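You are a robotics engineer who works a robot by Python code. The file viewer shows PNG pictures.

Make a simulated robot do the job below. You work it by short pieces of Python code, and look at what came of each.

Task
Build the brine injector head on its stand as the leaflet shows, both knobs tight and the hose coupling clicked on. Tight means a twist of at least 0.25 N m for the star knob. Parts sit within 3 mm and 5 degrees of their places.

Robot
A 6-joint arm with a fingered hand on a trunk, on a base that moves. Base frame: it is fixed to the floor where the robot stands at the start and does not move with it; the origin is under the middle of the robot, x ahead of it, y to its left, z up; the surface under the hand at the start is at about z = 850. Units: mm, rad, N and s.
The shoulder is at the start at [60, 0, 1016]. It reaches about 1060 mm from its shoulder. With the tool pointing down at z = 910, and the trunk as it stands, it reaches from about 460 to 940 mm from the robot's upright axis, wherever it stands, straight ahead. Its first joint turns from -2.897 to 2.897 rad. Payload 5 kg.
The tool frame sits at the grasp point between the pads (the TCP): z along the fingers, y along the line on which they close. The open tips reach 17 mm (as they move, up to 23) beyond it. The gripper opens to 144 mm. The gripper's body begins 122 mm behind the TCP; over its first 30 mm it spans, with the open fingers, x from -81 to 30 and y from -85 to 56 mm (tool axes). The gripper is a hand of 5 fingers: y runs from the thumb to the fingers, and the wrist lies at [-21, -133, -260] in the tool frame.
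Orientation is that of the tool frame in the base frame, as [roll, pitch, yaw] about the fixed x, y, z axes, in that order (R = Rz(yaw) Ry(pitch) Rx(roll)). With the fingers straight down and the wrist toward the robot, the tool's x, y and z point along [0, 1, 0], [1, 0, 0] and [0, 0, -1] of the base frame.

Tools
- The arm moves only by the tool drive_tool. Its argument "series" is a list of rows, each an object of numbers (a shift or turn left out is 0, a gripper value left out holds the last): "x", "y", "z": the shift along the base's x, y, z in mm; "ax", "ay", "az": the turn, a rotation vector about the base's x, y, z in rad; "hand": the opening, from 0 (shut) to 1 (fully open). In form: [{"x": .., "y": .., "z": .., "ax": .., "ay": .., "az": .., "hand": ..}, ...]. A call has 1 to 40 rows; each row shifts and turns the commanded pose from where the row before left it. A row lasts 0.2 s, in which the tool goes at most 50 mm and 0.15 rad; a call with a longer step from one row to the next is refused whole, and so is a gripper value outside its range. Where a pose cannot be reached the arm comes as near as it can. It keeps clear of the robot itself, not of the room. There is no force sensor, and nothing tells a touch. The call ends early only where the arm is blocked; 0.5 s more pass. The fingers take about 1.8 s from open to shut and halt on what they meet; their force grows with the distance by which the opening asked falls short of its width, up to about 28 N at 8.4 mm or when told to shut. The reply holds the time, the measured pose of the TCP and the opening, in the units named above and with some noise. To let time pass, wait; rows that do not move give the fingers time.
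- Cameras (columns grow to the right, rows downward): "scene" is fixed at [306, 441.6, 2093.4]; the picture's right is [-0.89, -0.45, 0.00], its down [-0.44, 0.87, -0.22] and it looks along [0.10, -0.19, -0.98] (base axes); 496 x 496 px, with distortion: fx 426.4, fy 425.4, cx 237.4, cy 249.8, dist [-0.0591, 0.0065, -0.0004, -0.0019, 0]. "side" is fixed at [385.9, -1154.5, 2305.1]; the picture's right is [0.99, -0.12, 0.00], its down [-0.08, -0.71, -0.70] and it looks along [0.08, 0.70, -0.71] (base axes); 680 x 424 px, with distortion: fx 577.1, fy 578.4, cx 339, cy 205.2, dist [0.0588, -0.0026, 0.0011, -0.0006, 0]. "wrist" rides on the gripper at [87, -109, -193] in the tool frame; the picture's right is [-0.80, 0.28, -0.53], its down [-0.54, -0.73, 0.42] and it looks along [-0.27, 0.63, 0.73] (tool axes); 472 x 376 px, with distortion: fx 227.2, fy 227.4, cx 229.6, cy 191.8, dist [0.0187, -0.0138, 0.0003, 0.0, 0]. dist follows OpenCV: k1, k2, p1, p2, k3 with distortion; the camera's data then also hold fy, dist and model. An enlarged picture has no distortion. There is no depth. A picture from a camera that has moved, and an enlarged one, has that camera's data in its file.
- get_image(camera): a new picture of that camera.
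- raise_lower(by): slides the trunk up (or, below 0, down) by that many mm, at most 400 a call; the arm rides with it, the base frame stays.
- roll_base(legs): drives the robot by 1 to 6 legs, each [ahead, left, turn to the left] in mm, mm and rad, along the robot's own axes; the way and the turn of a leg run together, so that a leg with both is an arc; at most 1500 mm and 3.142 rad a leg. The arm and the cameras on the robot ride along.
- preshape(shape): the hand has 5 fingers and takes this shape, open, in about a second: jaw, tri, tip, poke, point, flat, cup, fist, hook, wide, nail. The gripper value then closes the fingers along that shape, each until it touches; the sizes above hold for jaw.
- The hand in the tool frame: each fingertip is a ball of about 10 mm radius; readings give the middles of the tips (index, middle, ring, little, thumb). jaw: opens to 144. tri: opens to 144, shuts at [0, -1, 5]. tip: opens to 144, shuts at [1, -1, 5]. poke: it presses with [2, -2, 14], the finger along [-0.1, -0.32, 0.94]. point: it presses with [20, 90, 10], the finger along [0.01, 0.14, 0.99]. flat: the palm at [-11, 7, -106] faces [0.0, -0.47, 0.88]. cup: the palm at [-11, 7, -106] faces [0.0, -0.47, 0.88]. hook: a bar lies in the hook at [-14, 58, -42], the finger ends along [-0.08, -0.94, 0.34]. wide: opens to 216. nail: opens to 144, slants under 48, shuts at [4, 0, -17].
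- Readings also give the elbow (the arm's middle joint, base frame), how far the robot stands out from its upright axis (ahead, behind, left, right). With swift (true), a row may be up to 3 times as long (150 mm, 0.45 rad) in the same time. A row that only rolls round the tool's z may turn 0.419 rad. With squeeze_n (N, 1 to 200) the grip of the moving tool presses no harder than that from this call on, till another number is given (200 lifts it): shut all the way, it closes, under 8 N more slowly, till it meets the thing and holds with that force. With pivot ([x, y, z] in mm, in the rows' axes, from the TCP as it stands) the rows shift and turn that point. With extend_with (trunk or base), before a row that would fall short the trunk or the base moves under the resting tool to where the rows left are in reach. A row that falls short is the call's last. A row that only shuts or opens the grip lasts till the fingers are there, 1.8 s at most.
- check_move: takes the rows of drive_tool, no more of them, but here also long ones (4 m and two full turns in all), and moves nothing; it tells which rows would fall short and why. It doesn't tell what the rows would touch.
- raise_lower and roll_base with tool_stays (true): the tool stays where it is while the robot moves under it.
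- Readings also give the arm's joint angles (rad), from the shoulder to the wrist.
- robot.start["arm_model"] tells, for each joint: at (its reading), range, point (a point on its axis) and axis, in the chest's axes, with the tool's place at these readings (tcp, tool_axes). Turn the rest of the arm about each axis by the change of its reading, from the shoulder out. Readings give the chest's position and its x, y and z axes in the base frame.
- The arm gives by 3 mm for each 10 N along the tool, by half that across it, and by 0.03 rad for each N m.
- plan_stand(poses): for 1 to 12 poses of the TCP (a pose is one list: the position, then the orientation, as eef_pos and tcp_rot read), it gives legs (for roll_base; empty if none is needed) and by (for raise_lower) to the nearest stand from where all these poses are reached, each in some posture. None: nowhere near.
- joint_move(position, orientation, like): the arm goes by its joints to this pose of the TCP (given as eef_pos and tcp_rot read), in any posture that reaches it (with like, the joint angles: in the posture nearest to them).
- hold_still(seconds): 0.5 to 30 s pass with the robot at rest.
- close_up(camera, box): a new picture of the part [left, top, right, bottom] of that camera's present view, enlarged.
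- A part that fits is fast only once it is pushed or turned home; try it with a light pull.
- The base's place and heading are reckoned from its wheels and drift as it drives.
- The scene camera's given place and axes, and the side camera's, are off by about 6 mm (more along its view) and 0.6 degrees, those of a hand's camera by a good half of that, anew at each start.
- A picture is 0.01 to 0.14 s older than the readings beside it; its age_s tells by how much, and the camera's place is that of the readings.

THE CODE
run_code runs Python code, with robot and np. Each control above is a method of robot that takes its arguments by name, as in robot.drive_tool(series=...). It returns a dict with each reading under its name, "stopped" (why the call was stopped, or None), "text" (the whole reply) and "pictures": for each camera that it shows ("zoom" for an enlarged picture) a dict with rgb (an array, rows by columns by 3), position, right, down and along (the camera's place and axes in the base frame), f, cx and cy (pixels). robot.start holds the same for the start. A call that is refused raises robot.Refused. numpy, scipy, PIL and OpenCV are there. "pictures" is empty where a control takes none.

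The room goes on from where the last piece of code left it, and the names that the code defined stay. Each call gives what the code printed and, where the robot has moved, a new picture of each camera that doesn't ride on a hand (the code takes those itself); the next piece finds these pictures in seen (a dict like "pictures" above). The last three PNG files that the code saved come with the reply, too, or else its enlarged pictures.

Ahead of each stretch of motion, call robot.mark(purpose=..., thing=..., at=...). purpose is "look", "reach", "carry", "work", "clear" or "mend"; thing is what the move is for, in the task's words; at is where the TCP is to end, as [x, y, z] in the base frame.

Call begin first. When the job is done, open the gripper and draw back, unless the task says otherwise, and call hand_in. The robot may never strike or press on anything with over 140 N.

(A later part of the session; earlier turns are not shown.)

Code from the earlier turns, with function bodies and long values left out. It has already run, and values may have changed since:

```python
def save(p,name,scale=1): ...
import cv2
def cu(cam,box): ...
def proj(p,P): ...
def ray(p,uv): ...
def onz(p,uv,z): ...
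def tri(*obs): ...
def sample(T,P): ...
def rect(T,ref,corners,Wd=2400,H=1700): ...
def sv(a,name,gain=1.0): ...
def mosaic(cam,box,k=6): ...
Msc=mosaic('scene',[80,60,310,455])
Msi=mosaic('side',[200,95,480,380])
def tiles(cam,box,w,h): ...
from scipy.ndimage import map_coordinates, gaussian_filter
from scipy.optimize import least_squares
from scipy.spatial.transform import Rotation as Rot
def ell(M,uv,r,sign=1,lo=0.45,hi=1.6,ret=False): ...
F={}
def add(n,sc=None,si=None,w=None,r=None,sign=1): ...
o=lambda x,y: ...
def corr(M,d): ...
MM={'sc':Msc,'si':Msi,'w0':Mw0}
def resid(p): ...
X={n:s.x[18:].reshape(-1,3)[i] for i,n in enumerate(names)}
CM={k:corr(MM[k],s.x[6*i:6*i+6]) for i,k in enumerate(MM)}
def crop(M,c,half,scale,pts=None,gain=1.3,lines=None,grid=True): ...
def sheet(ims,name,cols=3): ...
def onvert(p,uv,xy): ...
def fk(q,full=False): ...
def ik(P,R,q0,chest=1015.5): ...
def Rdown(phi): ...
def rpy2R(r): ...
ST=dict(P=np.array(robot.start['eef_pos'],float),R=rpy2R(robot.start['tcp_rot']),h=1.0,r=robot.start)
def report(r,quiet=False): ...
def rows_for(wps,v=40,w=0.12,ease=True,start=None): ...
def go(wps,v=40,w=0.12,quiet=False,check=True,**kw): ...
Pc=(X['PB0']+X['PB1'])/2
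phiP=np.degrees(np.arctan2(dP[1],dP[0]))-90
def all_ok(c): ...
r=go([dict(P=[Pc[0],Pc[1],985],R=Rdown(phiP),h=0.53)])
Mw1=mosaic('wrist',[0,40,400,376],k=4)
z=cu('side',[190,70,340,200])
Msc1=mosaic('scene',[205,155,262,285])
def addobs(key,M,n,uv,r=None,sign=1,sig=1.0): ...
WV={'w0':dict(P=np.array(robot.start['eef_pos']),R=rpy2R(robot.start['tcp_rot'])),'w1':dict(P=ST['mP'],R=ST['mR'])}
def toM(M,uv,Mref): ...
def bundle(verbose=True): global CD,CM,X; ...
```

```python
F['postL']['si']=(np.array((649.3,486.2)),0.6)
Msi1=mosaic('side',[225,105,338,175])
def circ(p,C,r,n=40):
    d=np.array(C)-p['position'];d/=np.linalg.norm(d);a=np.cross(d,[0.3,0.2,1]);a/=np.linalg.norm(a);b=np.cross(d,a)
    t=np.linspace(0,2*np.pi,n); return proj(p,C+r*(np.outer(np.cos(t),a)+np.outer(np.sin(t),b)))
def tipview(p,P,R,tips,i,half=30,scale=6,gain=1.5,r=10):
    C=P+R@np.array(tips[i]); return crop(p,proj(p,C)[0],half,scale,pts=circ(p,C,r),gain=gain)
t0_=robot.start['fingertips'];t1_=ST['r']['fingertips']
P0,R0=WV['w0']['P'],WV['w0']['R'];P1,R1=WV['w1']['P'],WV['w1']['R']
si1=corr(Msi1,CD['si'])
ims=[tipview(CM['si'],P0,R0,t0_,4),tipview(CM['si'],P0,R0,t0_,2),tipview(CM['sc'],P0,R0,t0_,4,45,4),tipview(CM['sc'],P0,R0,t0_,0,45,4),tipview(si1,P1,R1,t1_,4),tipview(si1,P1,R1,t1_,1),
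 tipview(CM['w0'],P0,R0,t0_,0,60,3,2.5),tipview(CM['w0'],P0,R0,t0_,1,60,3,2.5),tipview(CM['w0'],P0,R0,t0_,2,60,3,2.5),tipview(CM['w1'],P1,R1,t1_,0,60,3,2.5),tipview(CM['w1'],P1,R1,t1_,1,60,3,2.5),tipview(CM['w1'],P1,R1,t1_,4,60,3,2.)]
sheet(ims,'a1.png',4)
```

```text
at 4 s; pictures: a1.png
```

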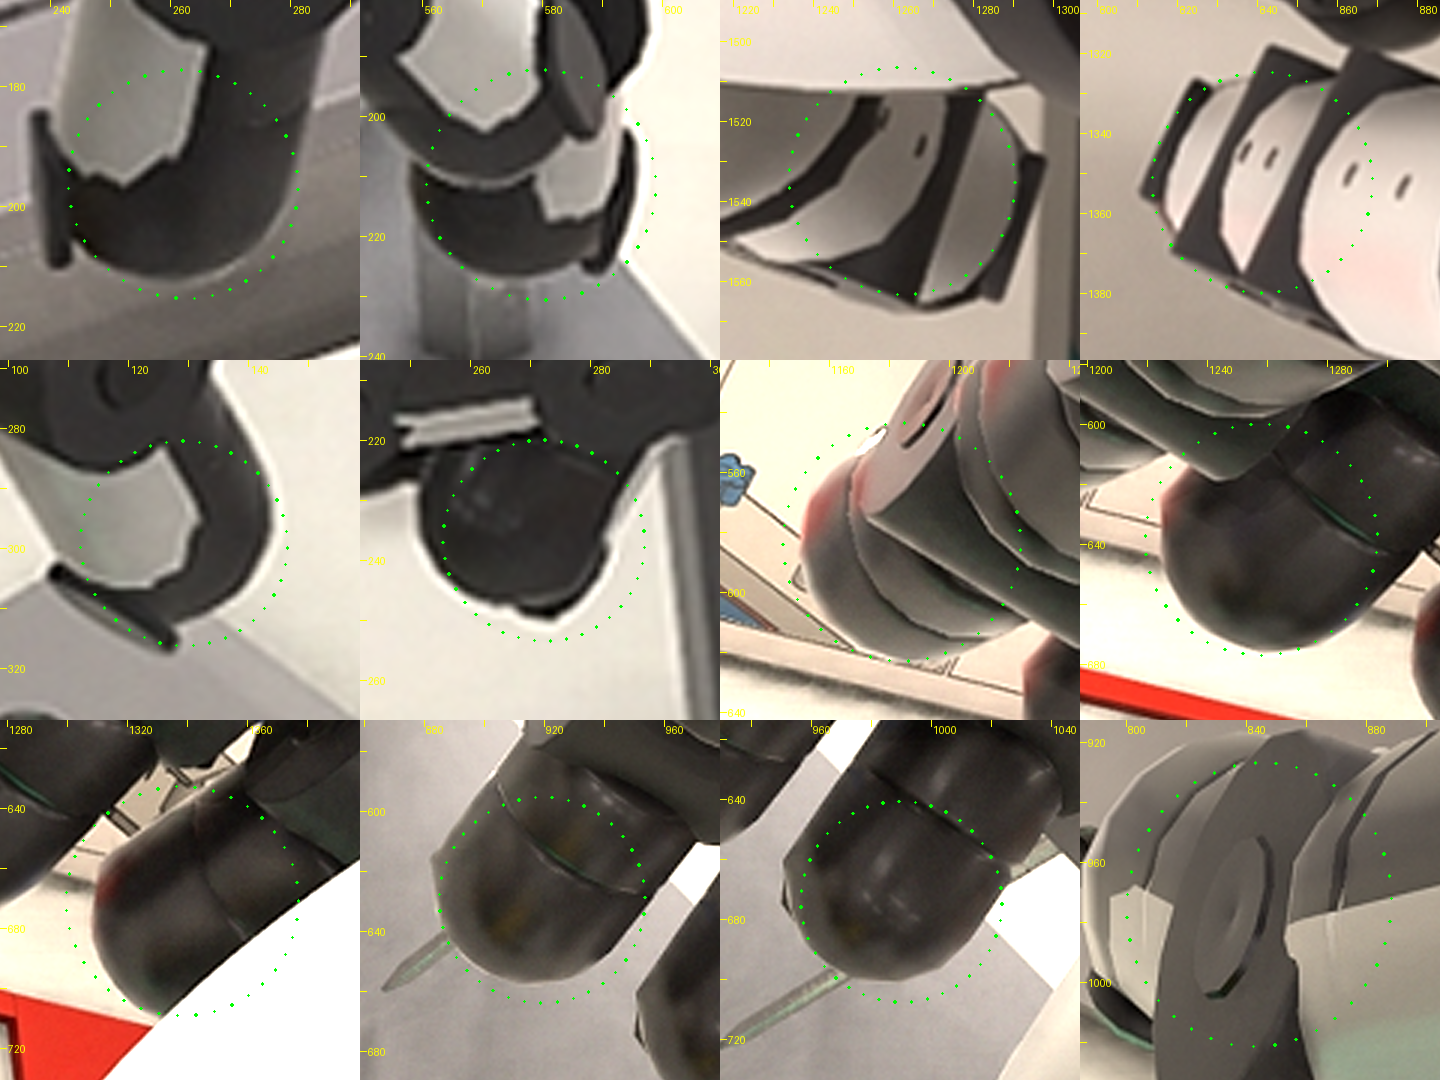

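```python
bundle()
HE_t=np.mean([WV[k]['R'].T@(CM[k]['position']-WV[k]['P']) for k in WV],0)
HE_R=Rot.from_matrix([WV[k]['R'].T@np.c_[CM[k]['right'],CM[k]['down'],CM[k]['along']] for k in WV]).mean().as_matrix()
print(HE_t,HE_R)
def camR(p): return np.c_[p['right'],p['down'],p['along']]
def toolpose(p):
    R=camR(p)@HE_R.T; return p['position']-R@HE_t,R
def toolcam(M):
    N=dict(M);N['position']=HE_t.copy();N['right'],N['down'],N['along']=HE_R.T;return N
def onplane(p,uv,n,d):
    o_,dd=ray(p,uv);n=np.array(n,float);return o_+dd*(d-o_@n)/(dd@n)
tc=toolcam(Mw1)
print('idx PIP',onplane(tc,(1010,460),[1,0,0],23),'DIP',onplane(tc,(935,548),[1,0,0],22),'thumb IP',onplane(tc,(835,977),[1,0,0],13))
print(toolpose(CM['w1']),ST['mP'],np.linalg.norm(X['postL']-X['postR']))
```

```text
rms 0.4535696457096169 he [-2.49 -3.9   0.14  1.88 -1.2   4.47]
sc [ -0.67   4.24   0.33   2.08 -11.67   5.38]
si [0.55 3.37 0.62 2.9  6.1  0.27]
w0 tool-frame corr [-2.26 -4.2   0.82] [ 2.41 -1.86  4.59] cam in reading frame [  83.07 -114.27 -192.32]
w1 tool-frame corr [-3.   -3.92 -0.48] [ 1.59 -0.73  4.77] cam in reading frame [  85.76 -112.94 -192.59]
[  84.42 -113.61 -192.45] [[-0.8  -0.54 -0.27]
 [ 0.28 -0.73  0.62]
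 [-0.53  0.42  0.73]]
idx PIP [ 23.    70.75 -45.48] DIP [ 22.    60.16 -12.89] thumb IP [ 13.   -61.08 -25.64]
(array([276.05, 464.72, 987.87]), array([[-0.61,  0.79, -0.01],
       [ 0.79,  0.61, -0.  ],
       [ 0.  , -0.01, -1.  ]])) [276.3 463.1 987.7] 219.67546897784806
at 4 s; pictures: none, as the robot has not moved
```

```python
def sync(P=None,R=None):
    ST['P']=np.array(ST['mP'] if P is None else P,float).copy();ST['R']=(ST['mR'] if R is None else R).copy()
def wcorr(M,R=None):
    R=camR(M)@HE_R.T
    return corr(M,np.r_[R@CD['he'][:3],R@CD['he'][3:]])
def wpose():
    p=robot.get_image(camera='wrist')['pictures']['wrist']; return toolpose(wcorr(p))
sync(*toolpose(CM['w1']))
Pc=(X['PB0']+X['PB1'])/2; dP=X['PB1']-X['PB0']; phiP=np.degrees(np.arctan2(dP[1],dP[0]))-90; print(Pc,phiP)
Rg=Rdown(phiP)
r=go([dict(P=[Pc[0],Pc[1],885],R=Rg,h=0.49),dict(P=[Pc[0],Pc[1],867],v=9)])
print(wpose())
Mw=mosaic('wrist',[110,130,290,290],k=5); sv(Mw['rgb'],'a1.png',1.6)
z=cu('side',[225,125,305,205]);save(z,'a2.png',2)
```

```text
[273.43 464.49 859.12] 37.881526321234176
check: every row is in reach
fingertips at the last pose, as now bent (base frame): [[305.0, 502.0, 859.0], [320.0, 482.0, 860.0], [288.0, 429.0, 943.0], [297.0, 415.0, 952.0], [236.0, 433.0, 860.0]]
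t 5.3 stopped None P [275.6 464.7 866.6] err [ 2.17  0.21 -0.4 ] rot err mrad [-2.56  0.03 -1.96] w 71.1
  tips [[12.3, 44.5, 6.2], [-12.7, 45.1, 5.9], [-35.4, -10.1, -77.4], [-51.9, -11.5, -88.0], [0.2, -46.6, 4.3]] q [-1.246, 0.031, 0.0, 2.257, -1.018, 0.515, 1.192] chest [-0.4, 1.3, 1015.6]
(array([274.67, 464.1 , 867.6 ]), array([[-0.61,  0.79,  0.  ],
       [ 0.79,  0.61, -0.  ],
       [-0.  , -0.  , -1.  ]]))
at 5 s; pictures: scene, side, a1.png, a2.png
```

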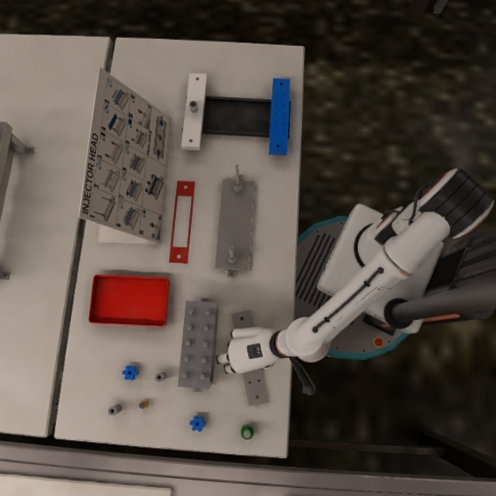

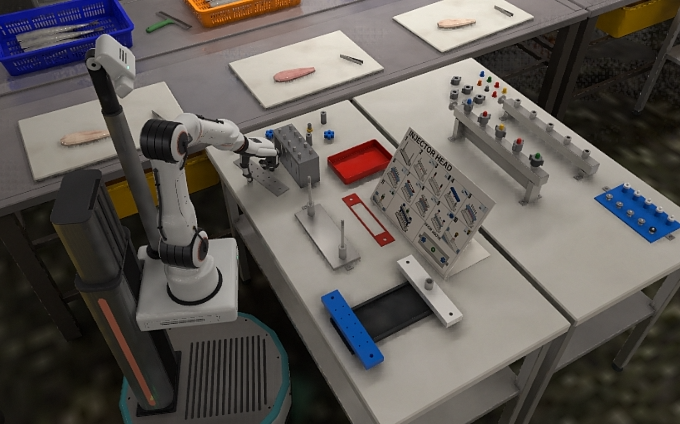

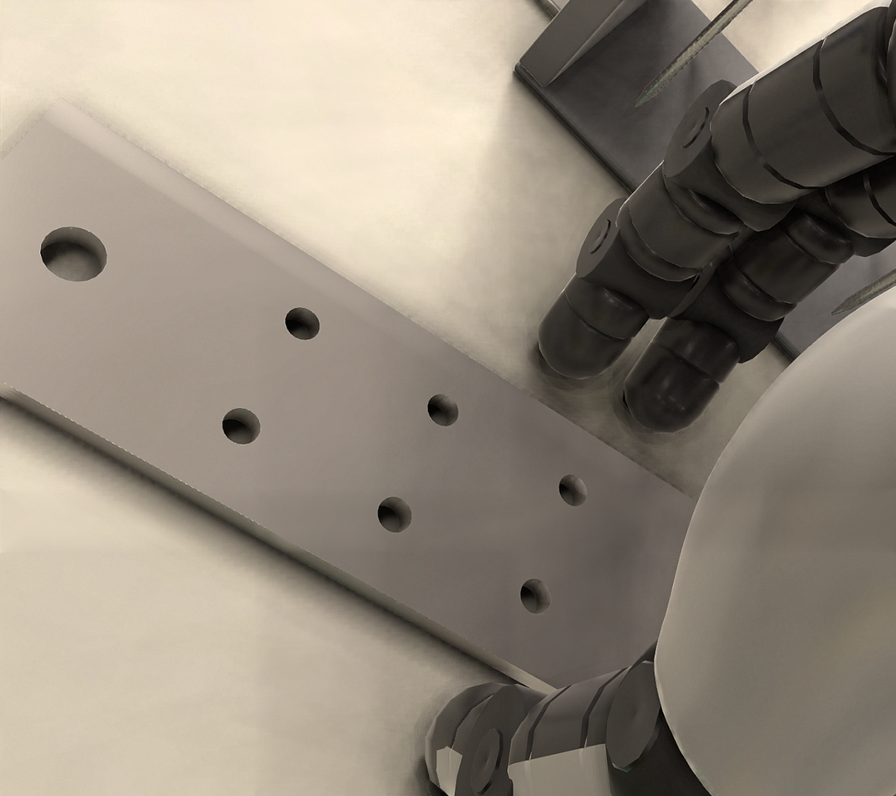

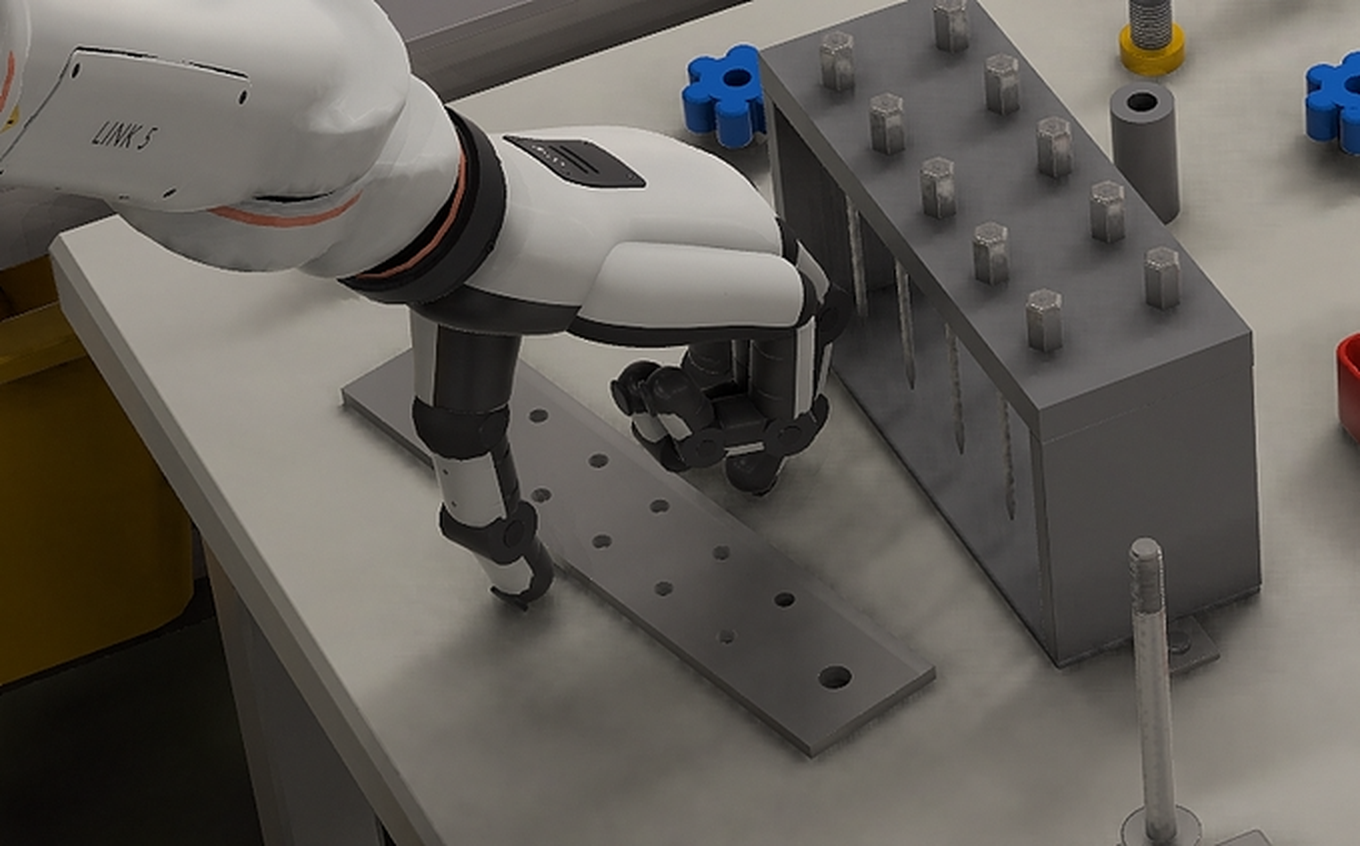

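```python
def pnp(M,obs,prior=(1.5,0.003),verbose=True):
    p0=wcorr(M);Xs=np.array([a for a,b in obs]);U=np.array([b for a,b in obs])
    f=lambda d:np.r_[((proj(corr(p0,d),Xs)-U)/0.4).ravel(),d[:3]/prior[0],d[3:]/prior[1]]
    s=least_squares(f,np.zeros(6),loss='soft_l1',x_scale='jac')
    if verbose: print('pnp corr',s.x*[1,1,1,1e3,1e3,1e3],'rms px',0.4*np.sqrt(np.mean(s.fun[:-6]**2)).round(2),len(obs))
    return corr(p0,s.x)
def holeobs(M,items,p=None,tol=10):
    p=p or wcorr(M);obs=[]
    for P,rad in items:
        uv=proj(p,P)[0];rp=rad*p['f']/((P-p['position'])@p['along'])*0.92
        H,Wd=M['rgb'].shape[:2]
        if not(rp<uv[0]<Wd-rp and rp<uv[1]<H-rp): continue
        c,ax,e=ell(M,uv,rp,ret=True)
        if e<0.35 and np.linalg.norm(c-uv)<tol and 0.8<ax.max()/rp<1.5: obs.append((P,c))
    return obs
plate_items=[(X['PB1'],5.6),(X['PB0'],5.6)]+[(X['P%s%d'%(a,i)],3.5) for a in 'fn' for i in range(5)]
pw=pnp(Mw,holeobs(Mw,plate_items)); Pt,Rt=toolpose(pw);print(Pt,ST['mP'])
zs=corr(z,CD['si'])
print(tri((zs,(752/2,468/2)),(pw,(664,392))))
tips=ST['r']['fingertips']
sheet([tipview(zs,Pt,Rt,tips,4,30,7),tipview(zs,Pt,Rt,tips,1,30,7),tipview(pw,Pt,Rt,tips,0,70,3,2.5),tipview(pw,Pt,Rt,tips,1,70,3,2.5)],'a1.png',2)
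```

```text
pnp corr [ 0.44  1.6   0.21  1.17  0.74 -0.31] rms px 0.09200000000000001 7
[274.98 465.88 867.71] [275.6 464.7 866.6]
(array([317.16, 483.36, 863.63]), [0.15446528992880332, 0.15446528992895575])
at 5 s; pictures: a1.png
```

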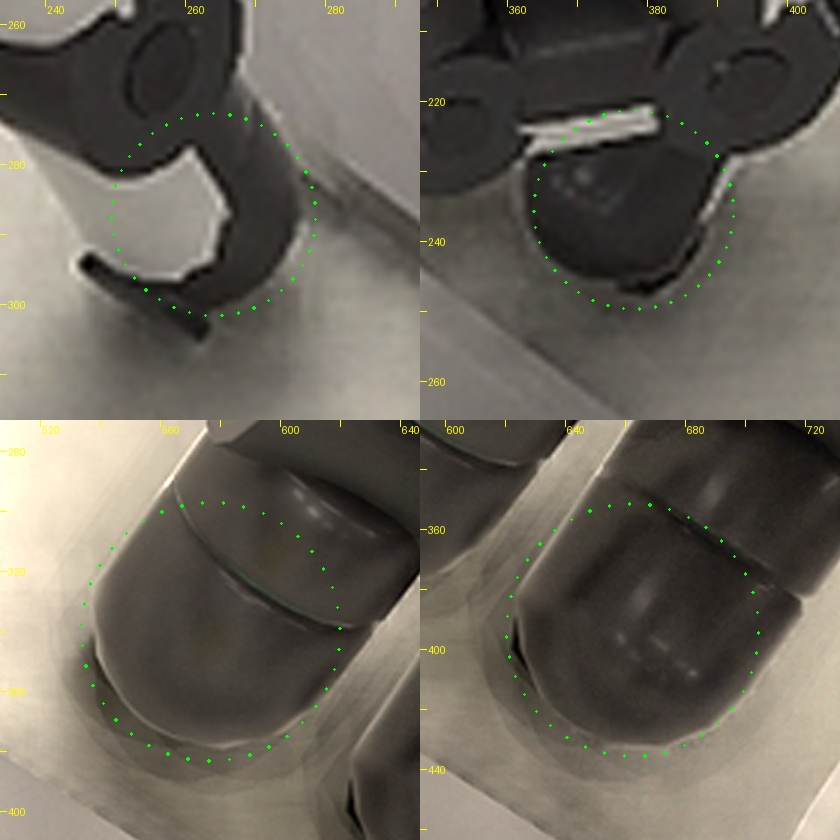

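```python
sync(Pt,Rt)
r=go([dict(P=[Pc[0]+0.3,Pc[1]+0.3,866.5],R=Rg,h=0.44,n=1),dict(h=0.0,n=1)],check=False)
Mw=mosaic('wrist',[110,130,290,290],k=5); sv(Mw['rgb'],'a1.png',1.6)
z=cu('side',[225,125,305,205]);save(z,'a2.png',2)
```

```text
t 6.2 stopped None P [274.2 463.7 867.2] err [ 0.47 -1.09  0.7 ] rot err mrad [ 8.72 -7.9   5.03] w 48.0
  tips [[11.4, 28.9, 3.2], [-13.4, 33.7, 4.0], [-34.5, -10.0, -84.8], [-50.4, -10.0, -94.0], [1.4, -25.7, 1.9]] q [-1.25, 0.023, 0.0, 2.269, -1.045, 0.506, 1.223] chest [-0.6, 1.0, 1015.5]
at 6 s; pictures: scene, side, a1.png, a2.png
```

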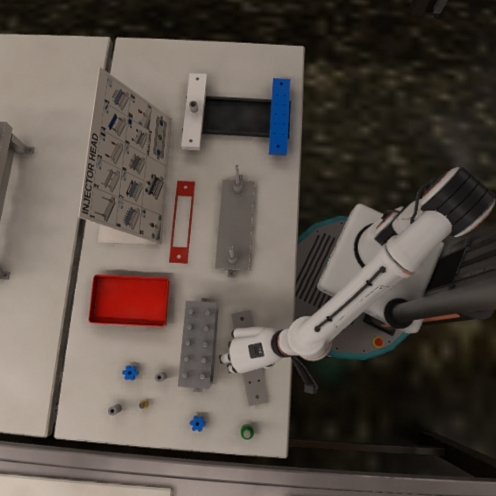

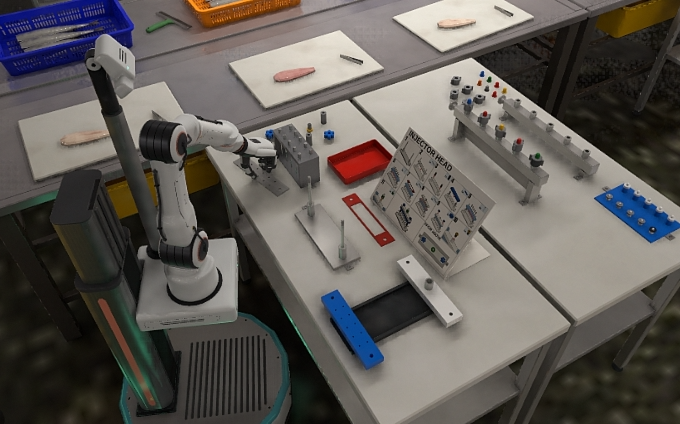

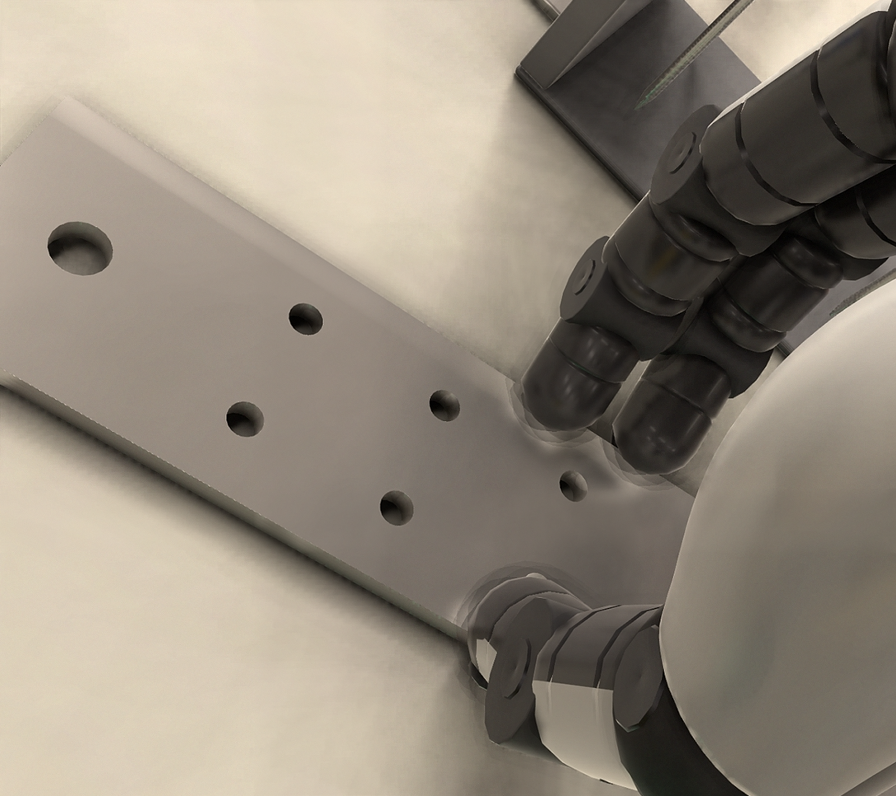

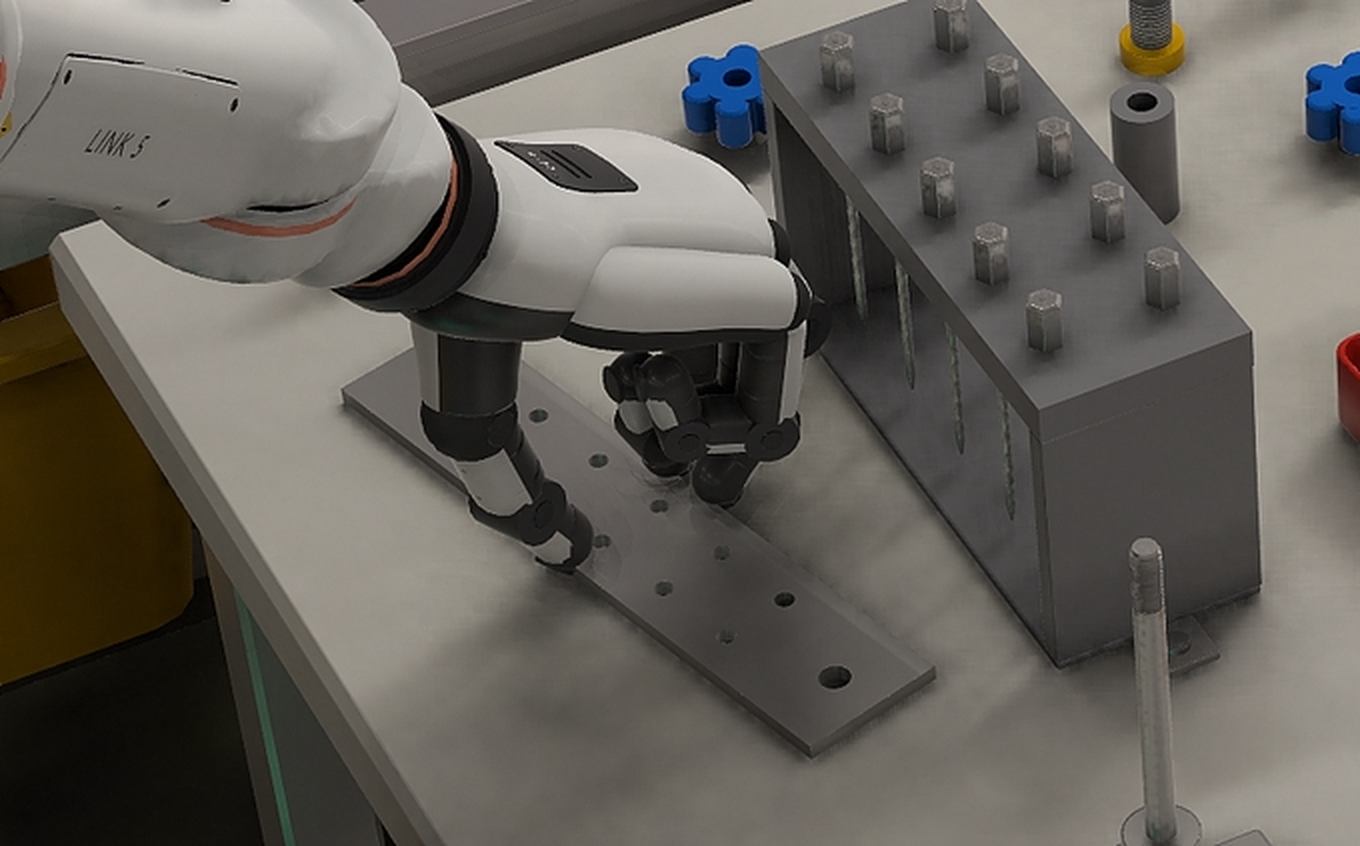

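```python
pw=pnp(Mw,holeobs(Mw,plate_items)); Pt,Rt=toolpose(pw);print(Pt,ST['mP'],1e3*Rot.from_matrix(Rt@Rg.T).as_rotvec())
tips=ST['r']['fingertips']
for i in (0,1,4): print(Rg.T@(Pt+Rt@np.array(tips[i])-Pc))
z=cu('side',[205,140,318,210]);zs=corr(z,CD['si'])
sheet([tipview(zs,Pt,Rt,tips,4,40,7,2.5),tipview(zs,Pt,Rt,tips,1,40,7,2.5),tipview(pw,Pt,Rt,tips,0,70,4,2.5),tipview(pw,Pt,Rt,tips,4,70,4,2.5)],'a1.png',2)
```

```text
pnp corr [ 0.89  0.99  0.18  0.77  0.17 -0.57] rms px 0.11599999999999999 6
[273.6  464.92 868.55] [274.2 463.7 867.2] [ 7.27 -6.97  4.76]
[11.78 29.27 -6.53]
[-12.99  34.2   -5.75]
[  1.52 -25.29  -7.27]
at 6 s; pictures: a1.png
```

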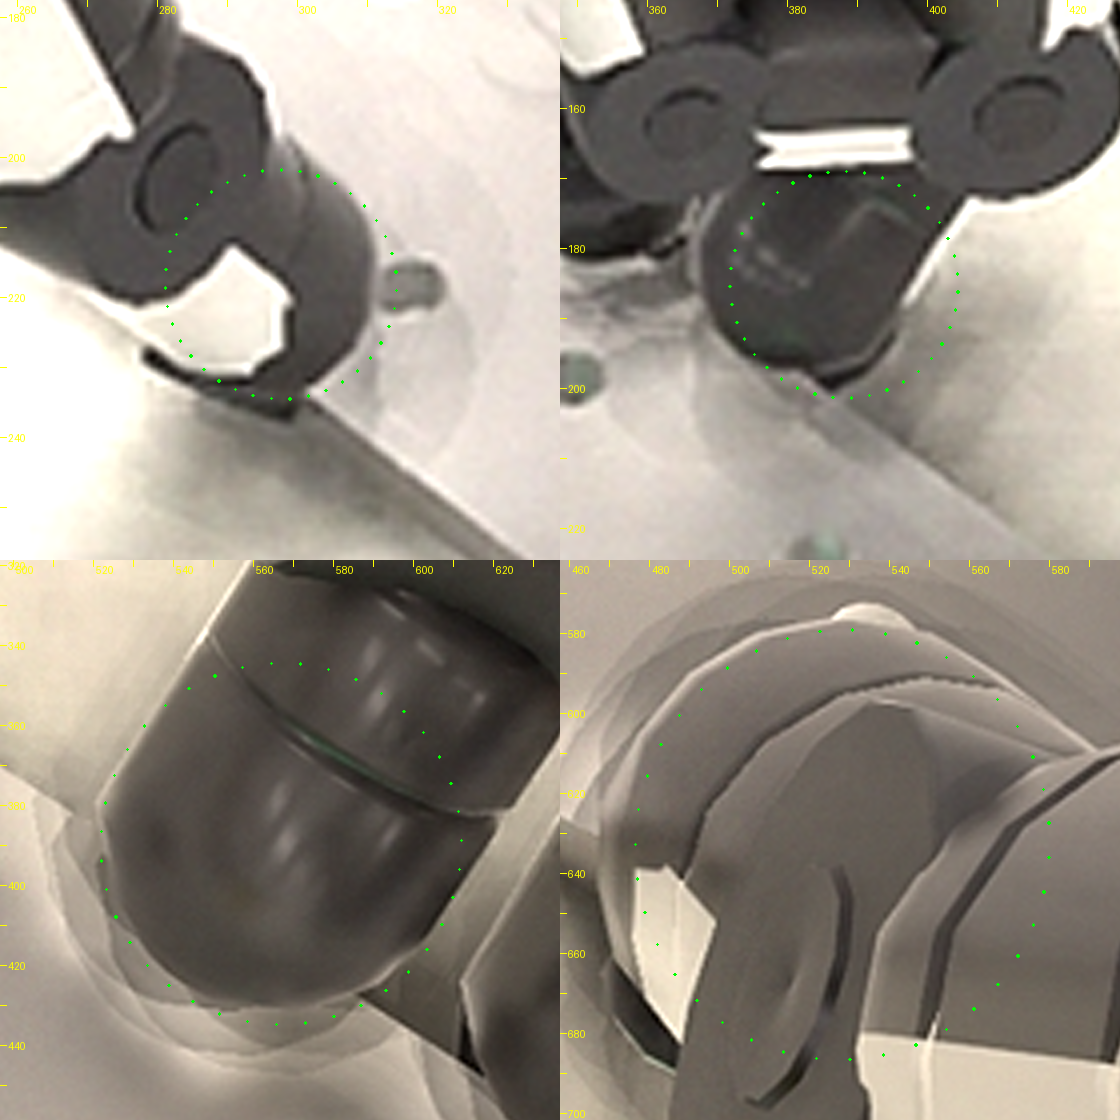

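```python
robot.mark(purpose='carry',thing='grey stripper plate',at=[486.5,134.5,927.])
r=go([dict(P=ST['P']+[0,0,9],n=2)],check=False)
Mw=mosaic('wrist',[110,130,290,290],k=5); sv(Mw['rgb'],'a1.png',1.6)
z=cu('side',[205,140,318,210]);save(z,'a2.png',2)
```

```text
t 7.1 stopped None P [273.4 463.4 869.1] err [-0.33 -1.39 -6.4 ] rot err mrad [ 2.32 -7.83  7.06] w 42.4
  tips [[11.4, 28.9, 3.2], [-11.6, 33.2, 4.7], [-34.9, -8.6, -92.2], [-52.1, -8.6, -100.1], [-0.3, -25.5, 1.7]] q [-1.253, 0.016, 0.0, 2.271, -1.033, 0.517, 1.204] chest [0.4, 1.7, 1016.1]
at 7 s; pictures: scene, side, a1.png, a2.png
```

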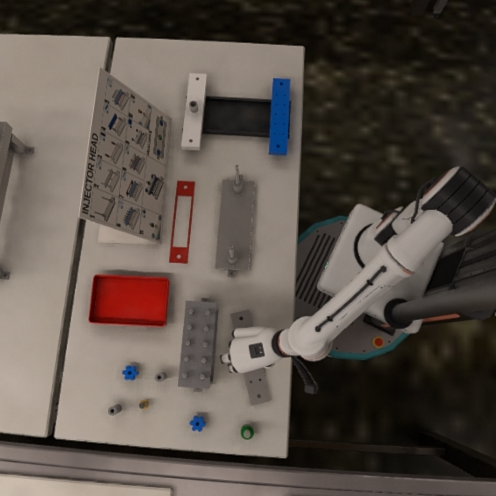

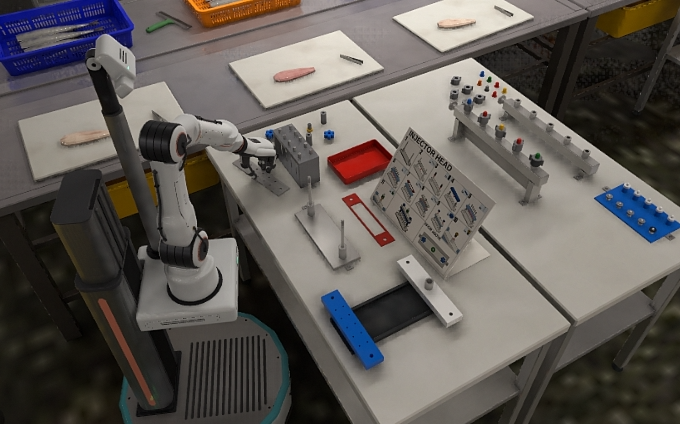

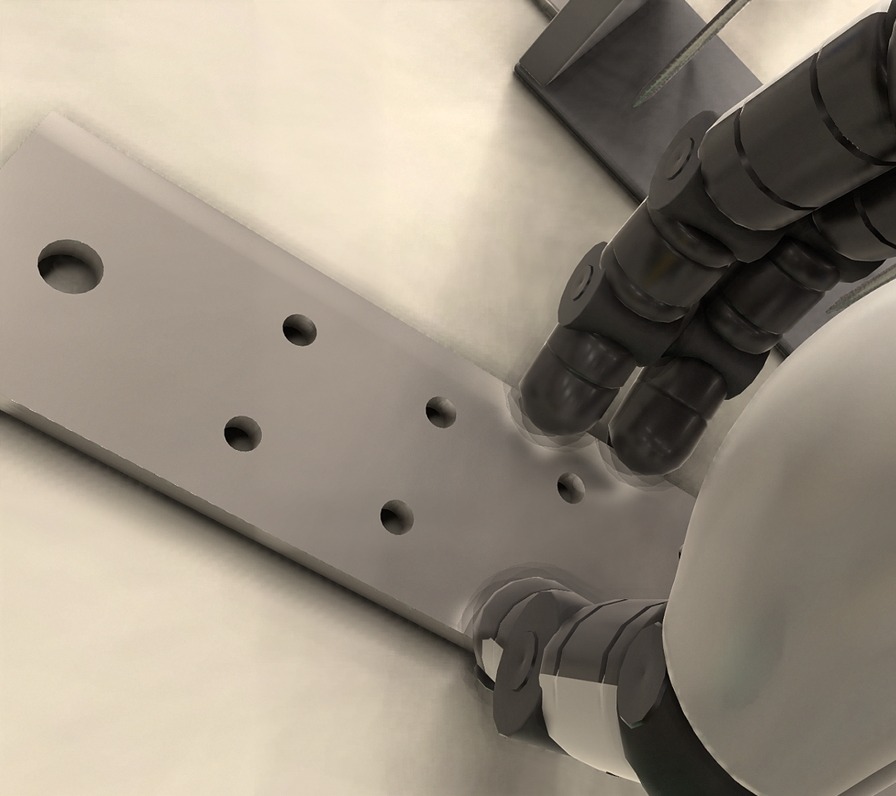

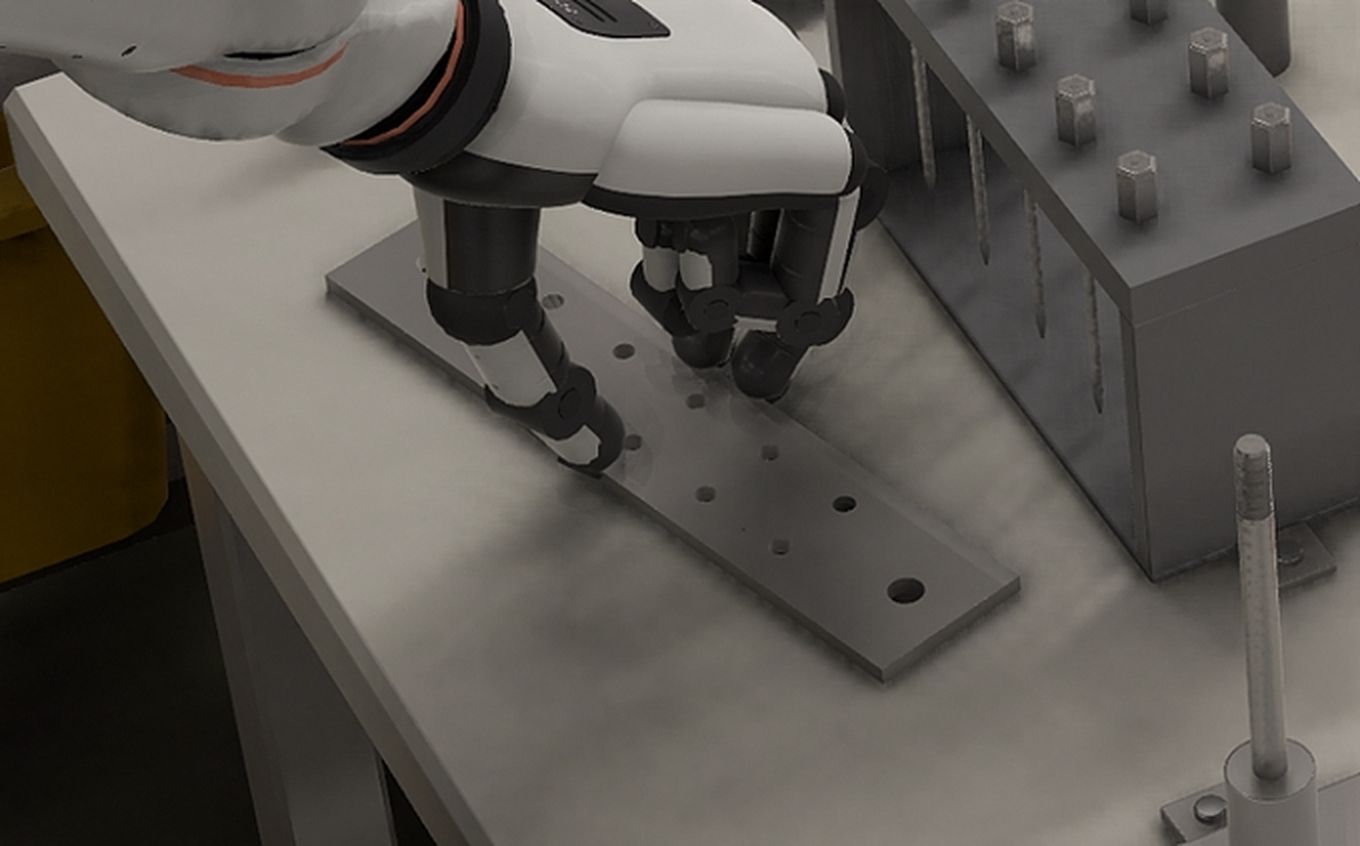

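```python
r=go([dict(P=ST['P']+[0,0,24],n=3)],check=False)
Mw=mosaic('wrist',[110,130,290,290],k=5); sv(Mw['rgb'],'a1.png',1.6)
z=cu('side',[205,135,318,205]);save(z,'a2.png',2)
```

```text
t 8.1 stopped None P [273.7 461.4 895.8] err [-0.03 -3.39 -3.7 ] rot err mrad [ 2.33 -7.82  9.06] w 42.4
  tips [[10.3, 28.1, 3.4], [-11.6, 33.2, 4.7], [-35.8, -6.1, -93.4], [-52.1, -8.6, -100.1], [-0.4, -25.1, 1.3]] q [-1.246, -0.03, 0.0, 2.244, -0.935, 0.565, 1.063] chest [0.3, 1.6, 1016.2]
at 8 s; pictures: scene, side, a1.png, a2.png
```

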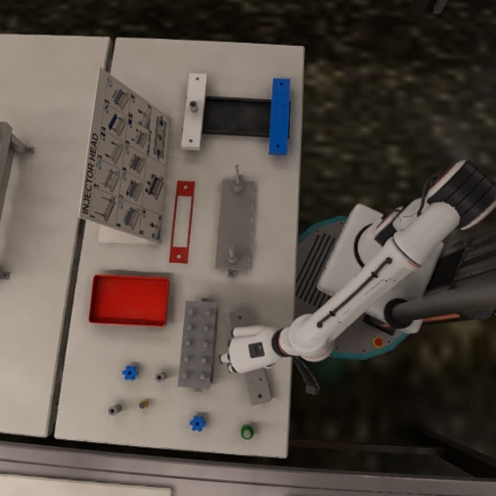

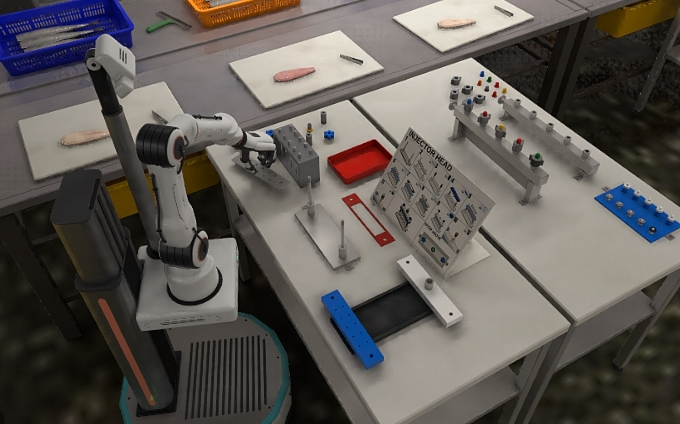

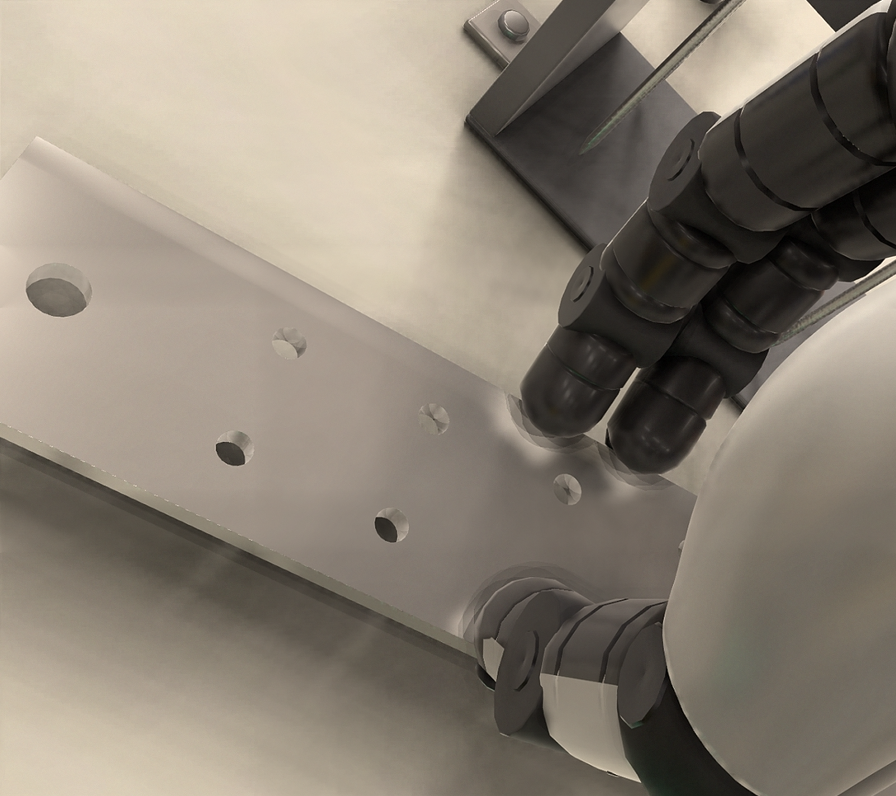

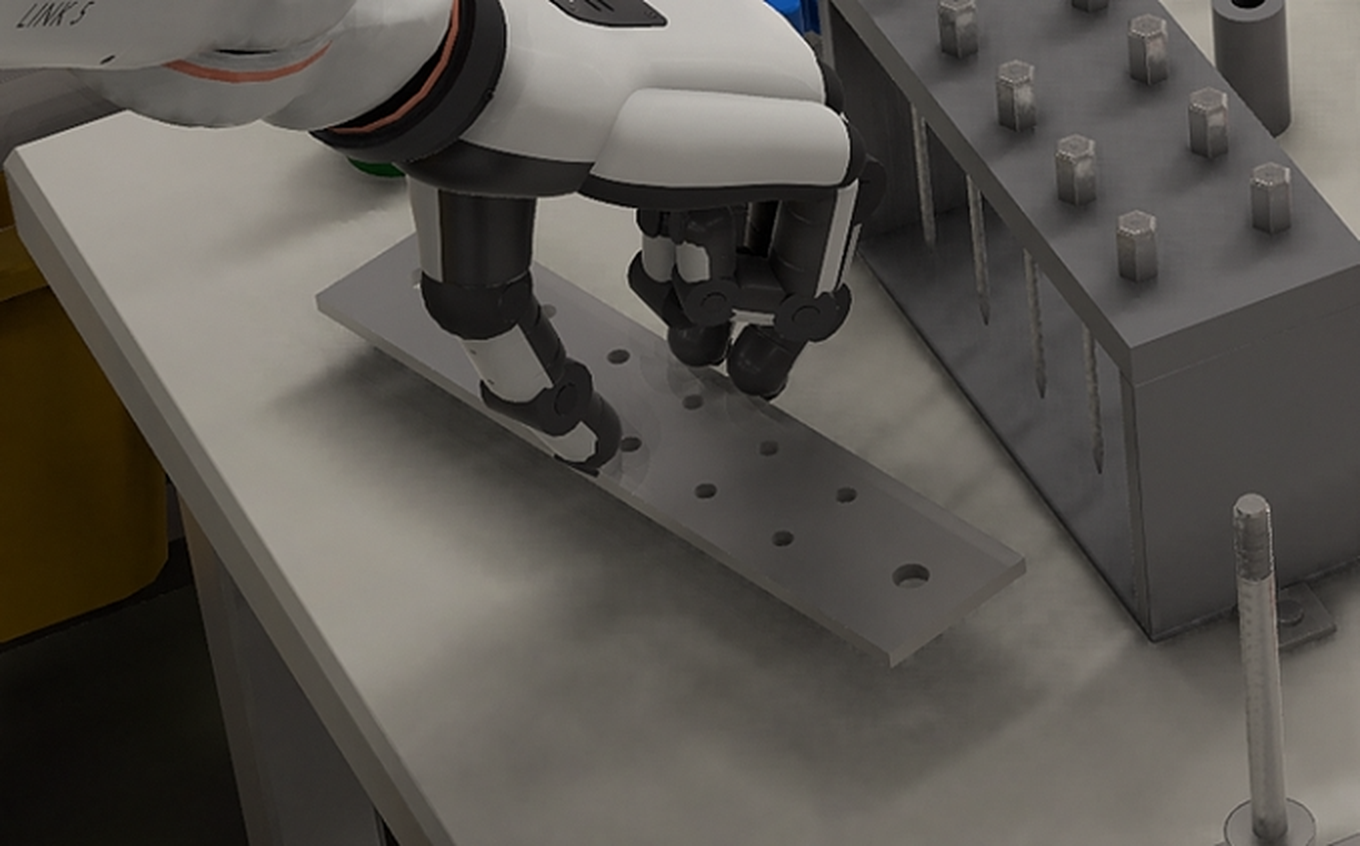

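```python
def apply(T,d):  # T=(P,R); d: shift + rotvec about object's origin, world axes
    return T[0]+d[:3],Rot.from_rotvec(d[3:]).as_matrix()@T[1]
def fitpts(T0,obs,prior=(30,0.3),verbose=True):
    def f(d):
        P,R=apply(T0,d); return np.r_[np.concatenate([(proj(p,P+R@np.array(m,float))[0]-uv) for p,m,uv in obs]),d[:3]/prior[0],d[3:]/prior[1]]
    s=least_squares(f,np.zeros(6),loss='soft_l1',x_scale=[1,1,1,.01,.01,.01])
    if verbose: print('fitpts res',np.abs(s.fun[:-6]).max().round(2),np.sqrt(np.mean(s.fun[:-6]**2)).round(2))
    return apply(T0,s.x)
def circle(c,r,n=36,a0=0,a1=360):
    t=np.radians(np.linspace(a0,a1,n,endpoint=False));return np.c_[c[0]+r*np.cos(t),c[1]+r*np.sin(t),c[2]+0*t],np.c_[-np.sin(t),np.cos(t),0*t]
def seg(a,b,n=20):
    a=np.array(a,float);b=np.array(b,float);t=np.linspace(0.03,0.97,n)[:,None];return a+(b-a)*t,np.tile((b-a)/np.linalg.norm(b-a),(n,1))
def cat(L): return np.vstack([l[0] for l in L]),np.vstack([l[1] for l in L])
def _img(p):
    if '_g' not in p: p['_g']=cv2.GaussianBlur(np.asarray(p['rgb'],'float32'),(0,0),0.7)
    return p['_g']
def search(p,Pw,Tw,rng,thr=2.5):
    uv=proj(p,Pw);t=proj(p,Pw+0.2*Tw)-uv;t/=np.linalg.norm(t,axis=1)[:,None]+1e-9;n=np.c_[-t[:,1],t[:,0]]
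    s=np.arange(-rng-1,rng+1.01,0.25);g=0;im=_img(p)
    for k in (-0.8,0,0.8):
        Q=(uv[:,None]+n[:,None]*s[None,:,None]+k*t[:,None]).astype('float32')
        g=g+cv2.remap(im,Q[...,0],Q[...,1],cv2.INTER_CUBIC,borderMode=cv2.BORDER_REPLICATE)/3
    g=np.linalg.norm(np.gradient(g,0.25,axis=1),axis=2)/np.sqrt(3);g=gaussian_filter(g,(0,1.2))
    pk=np.zeros_like(g);pk[:,1:-1]=g[:,1:-1]*((g[:,1:-1]>=g[:,:-2])&(g[:,1:-1]>g[:,2:]))
    sc_=np.sqrt(pk)*np.exp(-0.5*(s/(0.7*rng))**2);k=sc_.argmax(1);i=np.arange(len(k));k=np.clip(k,1,len(s)-2)
    a,b,c=g[i,k-1],g[i,k],g[i,k+1];off=s[k]+0.25*np.clip(0.5*(a-c)/(a-2*b+c-1e-9),-1,1)
    H,Wd=im.shape[:2];ok=(pk[i,k]>thr)&(uv[:,0]>3)&(uv[:,1]>3)&(uv[:,0]<Wd-4)&(uv[:,1]<H-4)
    return uv+n*off[:,None],n,ok
def edgefit(T0,views,rngs=(5,3,2,1.5),prior=(5,0.05),verbose=True,thr=2.0):
    T=T0;pr=np.r_[np.ones(3)*prior[0],np.ones(3)*prior[1]] if len(prior)==2 else np.array(prior,float);d=np.zeros(6)
    for rng in rngs:
        D=[]
        for p,mod in views:
            Pm,Tm=mod(T,p) if callable(mod) else mod
            q,n,ok=search(p,T[0]+Pm@T[1].T,Tm@T[1].T,rng,thr);D.append((p,Pm[ok],q[ok],n[ok],len(ok)))
        def f(d):
            P,R=apply(T0,d);return np.r_[np.concatenate([((proj(p,P+Pm@R.T)-q)*n).sum(1)/0.5 for p,Pm,q,n,_ in D if len(Pm)]),d/pr]
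        s=least_squares(f,d,loss='cauchy',x_scale=[1,1,1,.01,.01,.01]);d=s.x;T=apply(T0,d)
    if verbose:
        e=s.fun[:-6]*0.5;cov=np.linalg.inv(s.jac.T@s.jac)
        print('edgefit n',[(len(x[1]),x[4]) for x in D],'med',np.median(abs(e)).round(2),'d',d*[1,1,1,1e3,1e3,1e3],'sd',np.sqrt(np.diag(cov))*[1,1,1,1e3,1e3,1e3])
    return T
def overlay(p,T,mod,c=None,half=None,scale=1,gain=1.5):
    Pm,_=mod(T,p) if callable(mod) else mod;uv=proj(p,T[0]+Pm@T[1].T)
    if c is None:
        H,Wd=p['rgb'].shape[:2];lo=np.maximum(uv.min(0)-20,0);hi=np.minimum(uv.max(0)+20,[Wd,H]);c=(lo+hi)/2;half=np.ceil((hi-lo)/2)
    return crop(p,c,half,scale,pts=uv,gain=gain)
def inv(T): return -T[1].T@T[0],T[1].T
def mul(A_,B_): return A_[0]+A_[1]@B_[0],A_[1]@B_[1]
def show(T,Rref=np.eye(3)): return 'P %s rot(deg) %s'%(T[0].round(2),np.degrees(Rot.from_matrix(Rref.T@T[1]).as_rotvec()).round(2))
ph=lambda xs:[(x,y,0) for x in xs for y in (13,-13)]
tc=toolcam(Mw)
obs=[(tc,(110,0,0),(59,290)),(tc,(68,13,0),(289,343)),(tc,(34,13,0),(434,418)),(tc,(0,13,0),(567,489)),(tc,(68,-13,0),(234,448)),(tc,(34,-13,0),(391,525)),(tc,(130,27.7,0),(37,136))]
G=fitpts((np.array([0,0,10.]),np.eye(3)),obs);print(show(G))
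modw=cat([circle((110,0,0),5.6,60)]+[circle(c,3.5) for c in [(68,13,0),(34,13,0),(0,13,0),(68,-13,0),(34,-13,0)]])
G=edgefit(G,[(tc,modw)]);print(show(G))
overlay(tc,G,modw,scale=2).save('a1.png')
Tt=wpose();Tp=mul(Tt,G);print(show(Tp,Rg))
zs=corr(z,CD['si'])
mods=cat([circle((-110,0,0),5.6,40)]+[circle(c,3.5,20) for c in ph((-68,-34))])
overlay(zs,Tp,mods,scale=5).save('a2.png')
```

```text
fitpts res 0.53 0.31
P [-0.99 -0.43 12.01] rot(deg) [-0.41 -2.37 -2.84]
edgefit n [(213, 240)] med 0.33 d [ 0.04 -0.12 -0.26 10.68  7.05 -3.08] sd [0.02 0.07 0.11 2.59 1.78 0.97]
P [-0.96 -0.55 11.75] rot(deg) [ 0.19 -1.95 -3.03]
P [274.16 461.   883.83] rot(deg) [-0.17 -2.16 -3.39]
at 8 s; pictures: a1.png, a2.png
```

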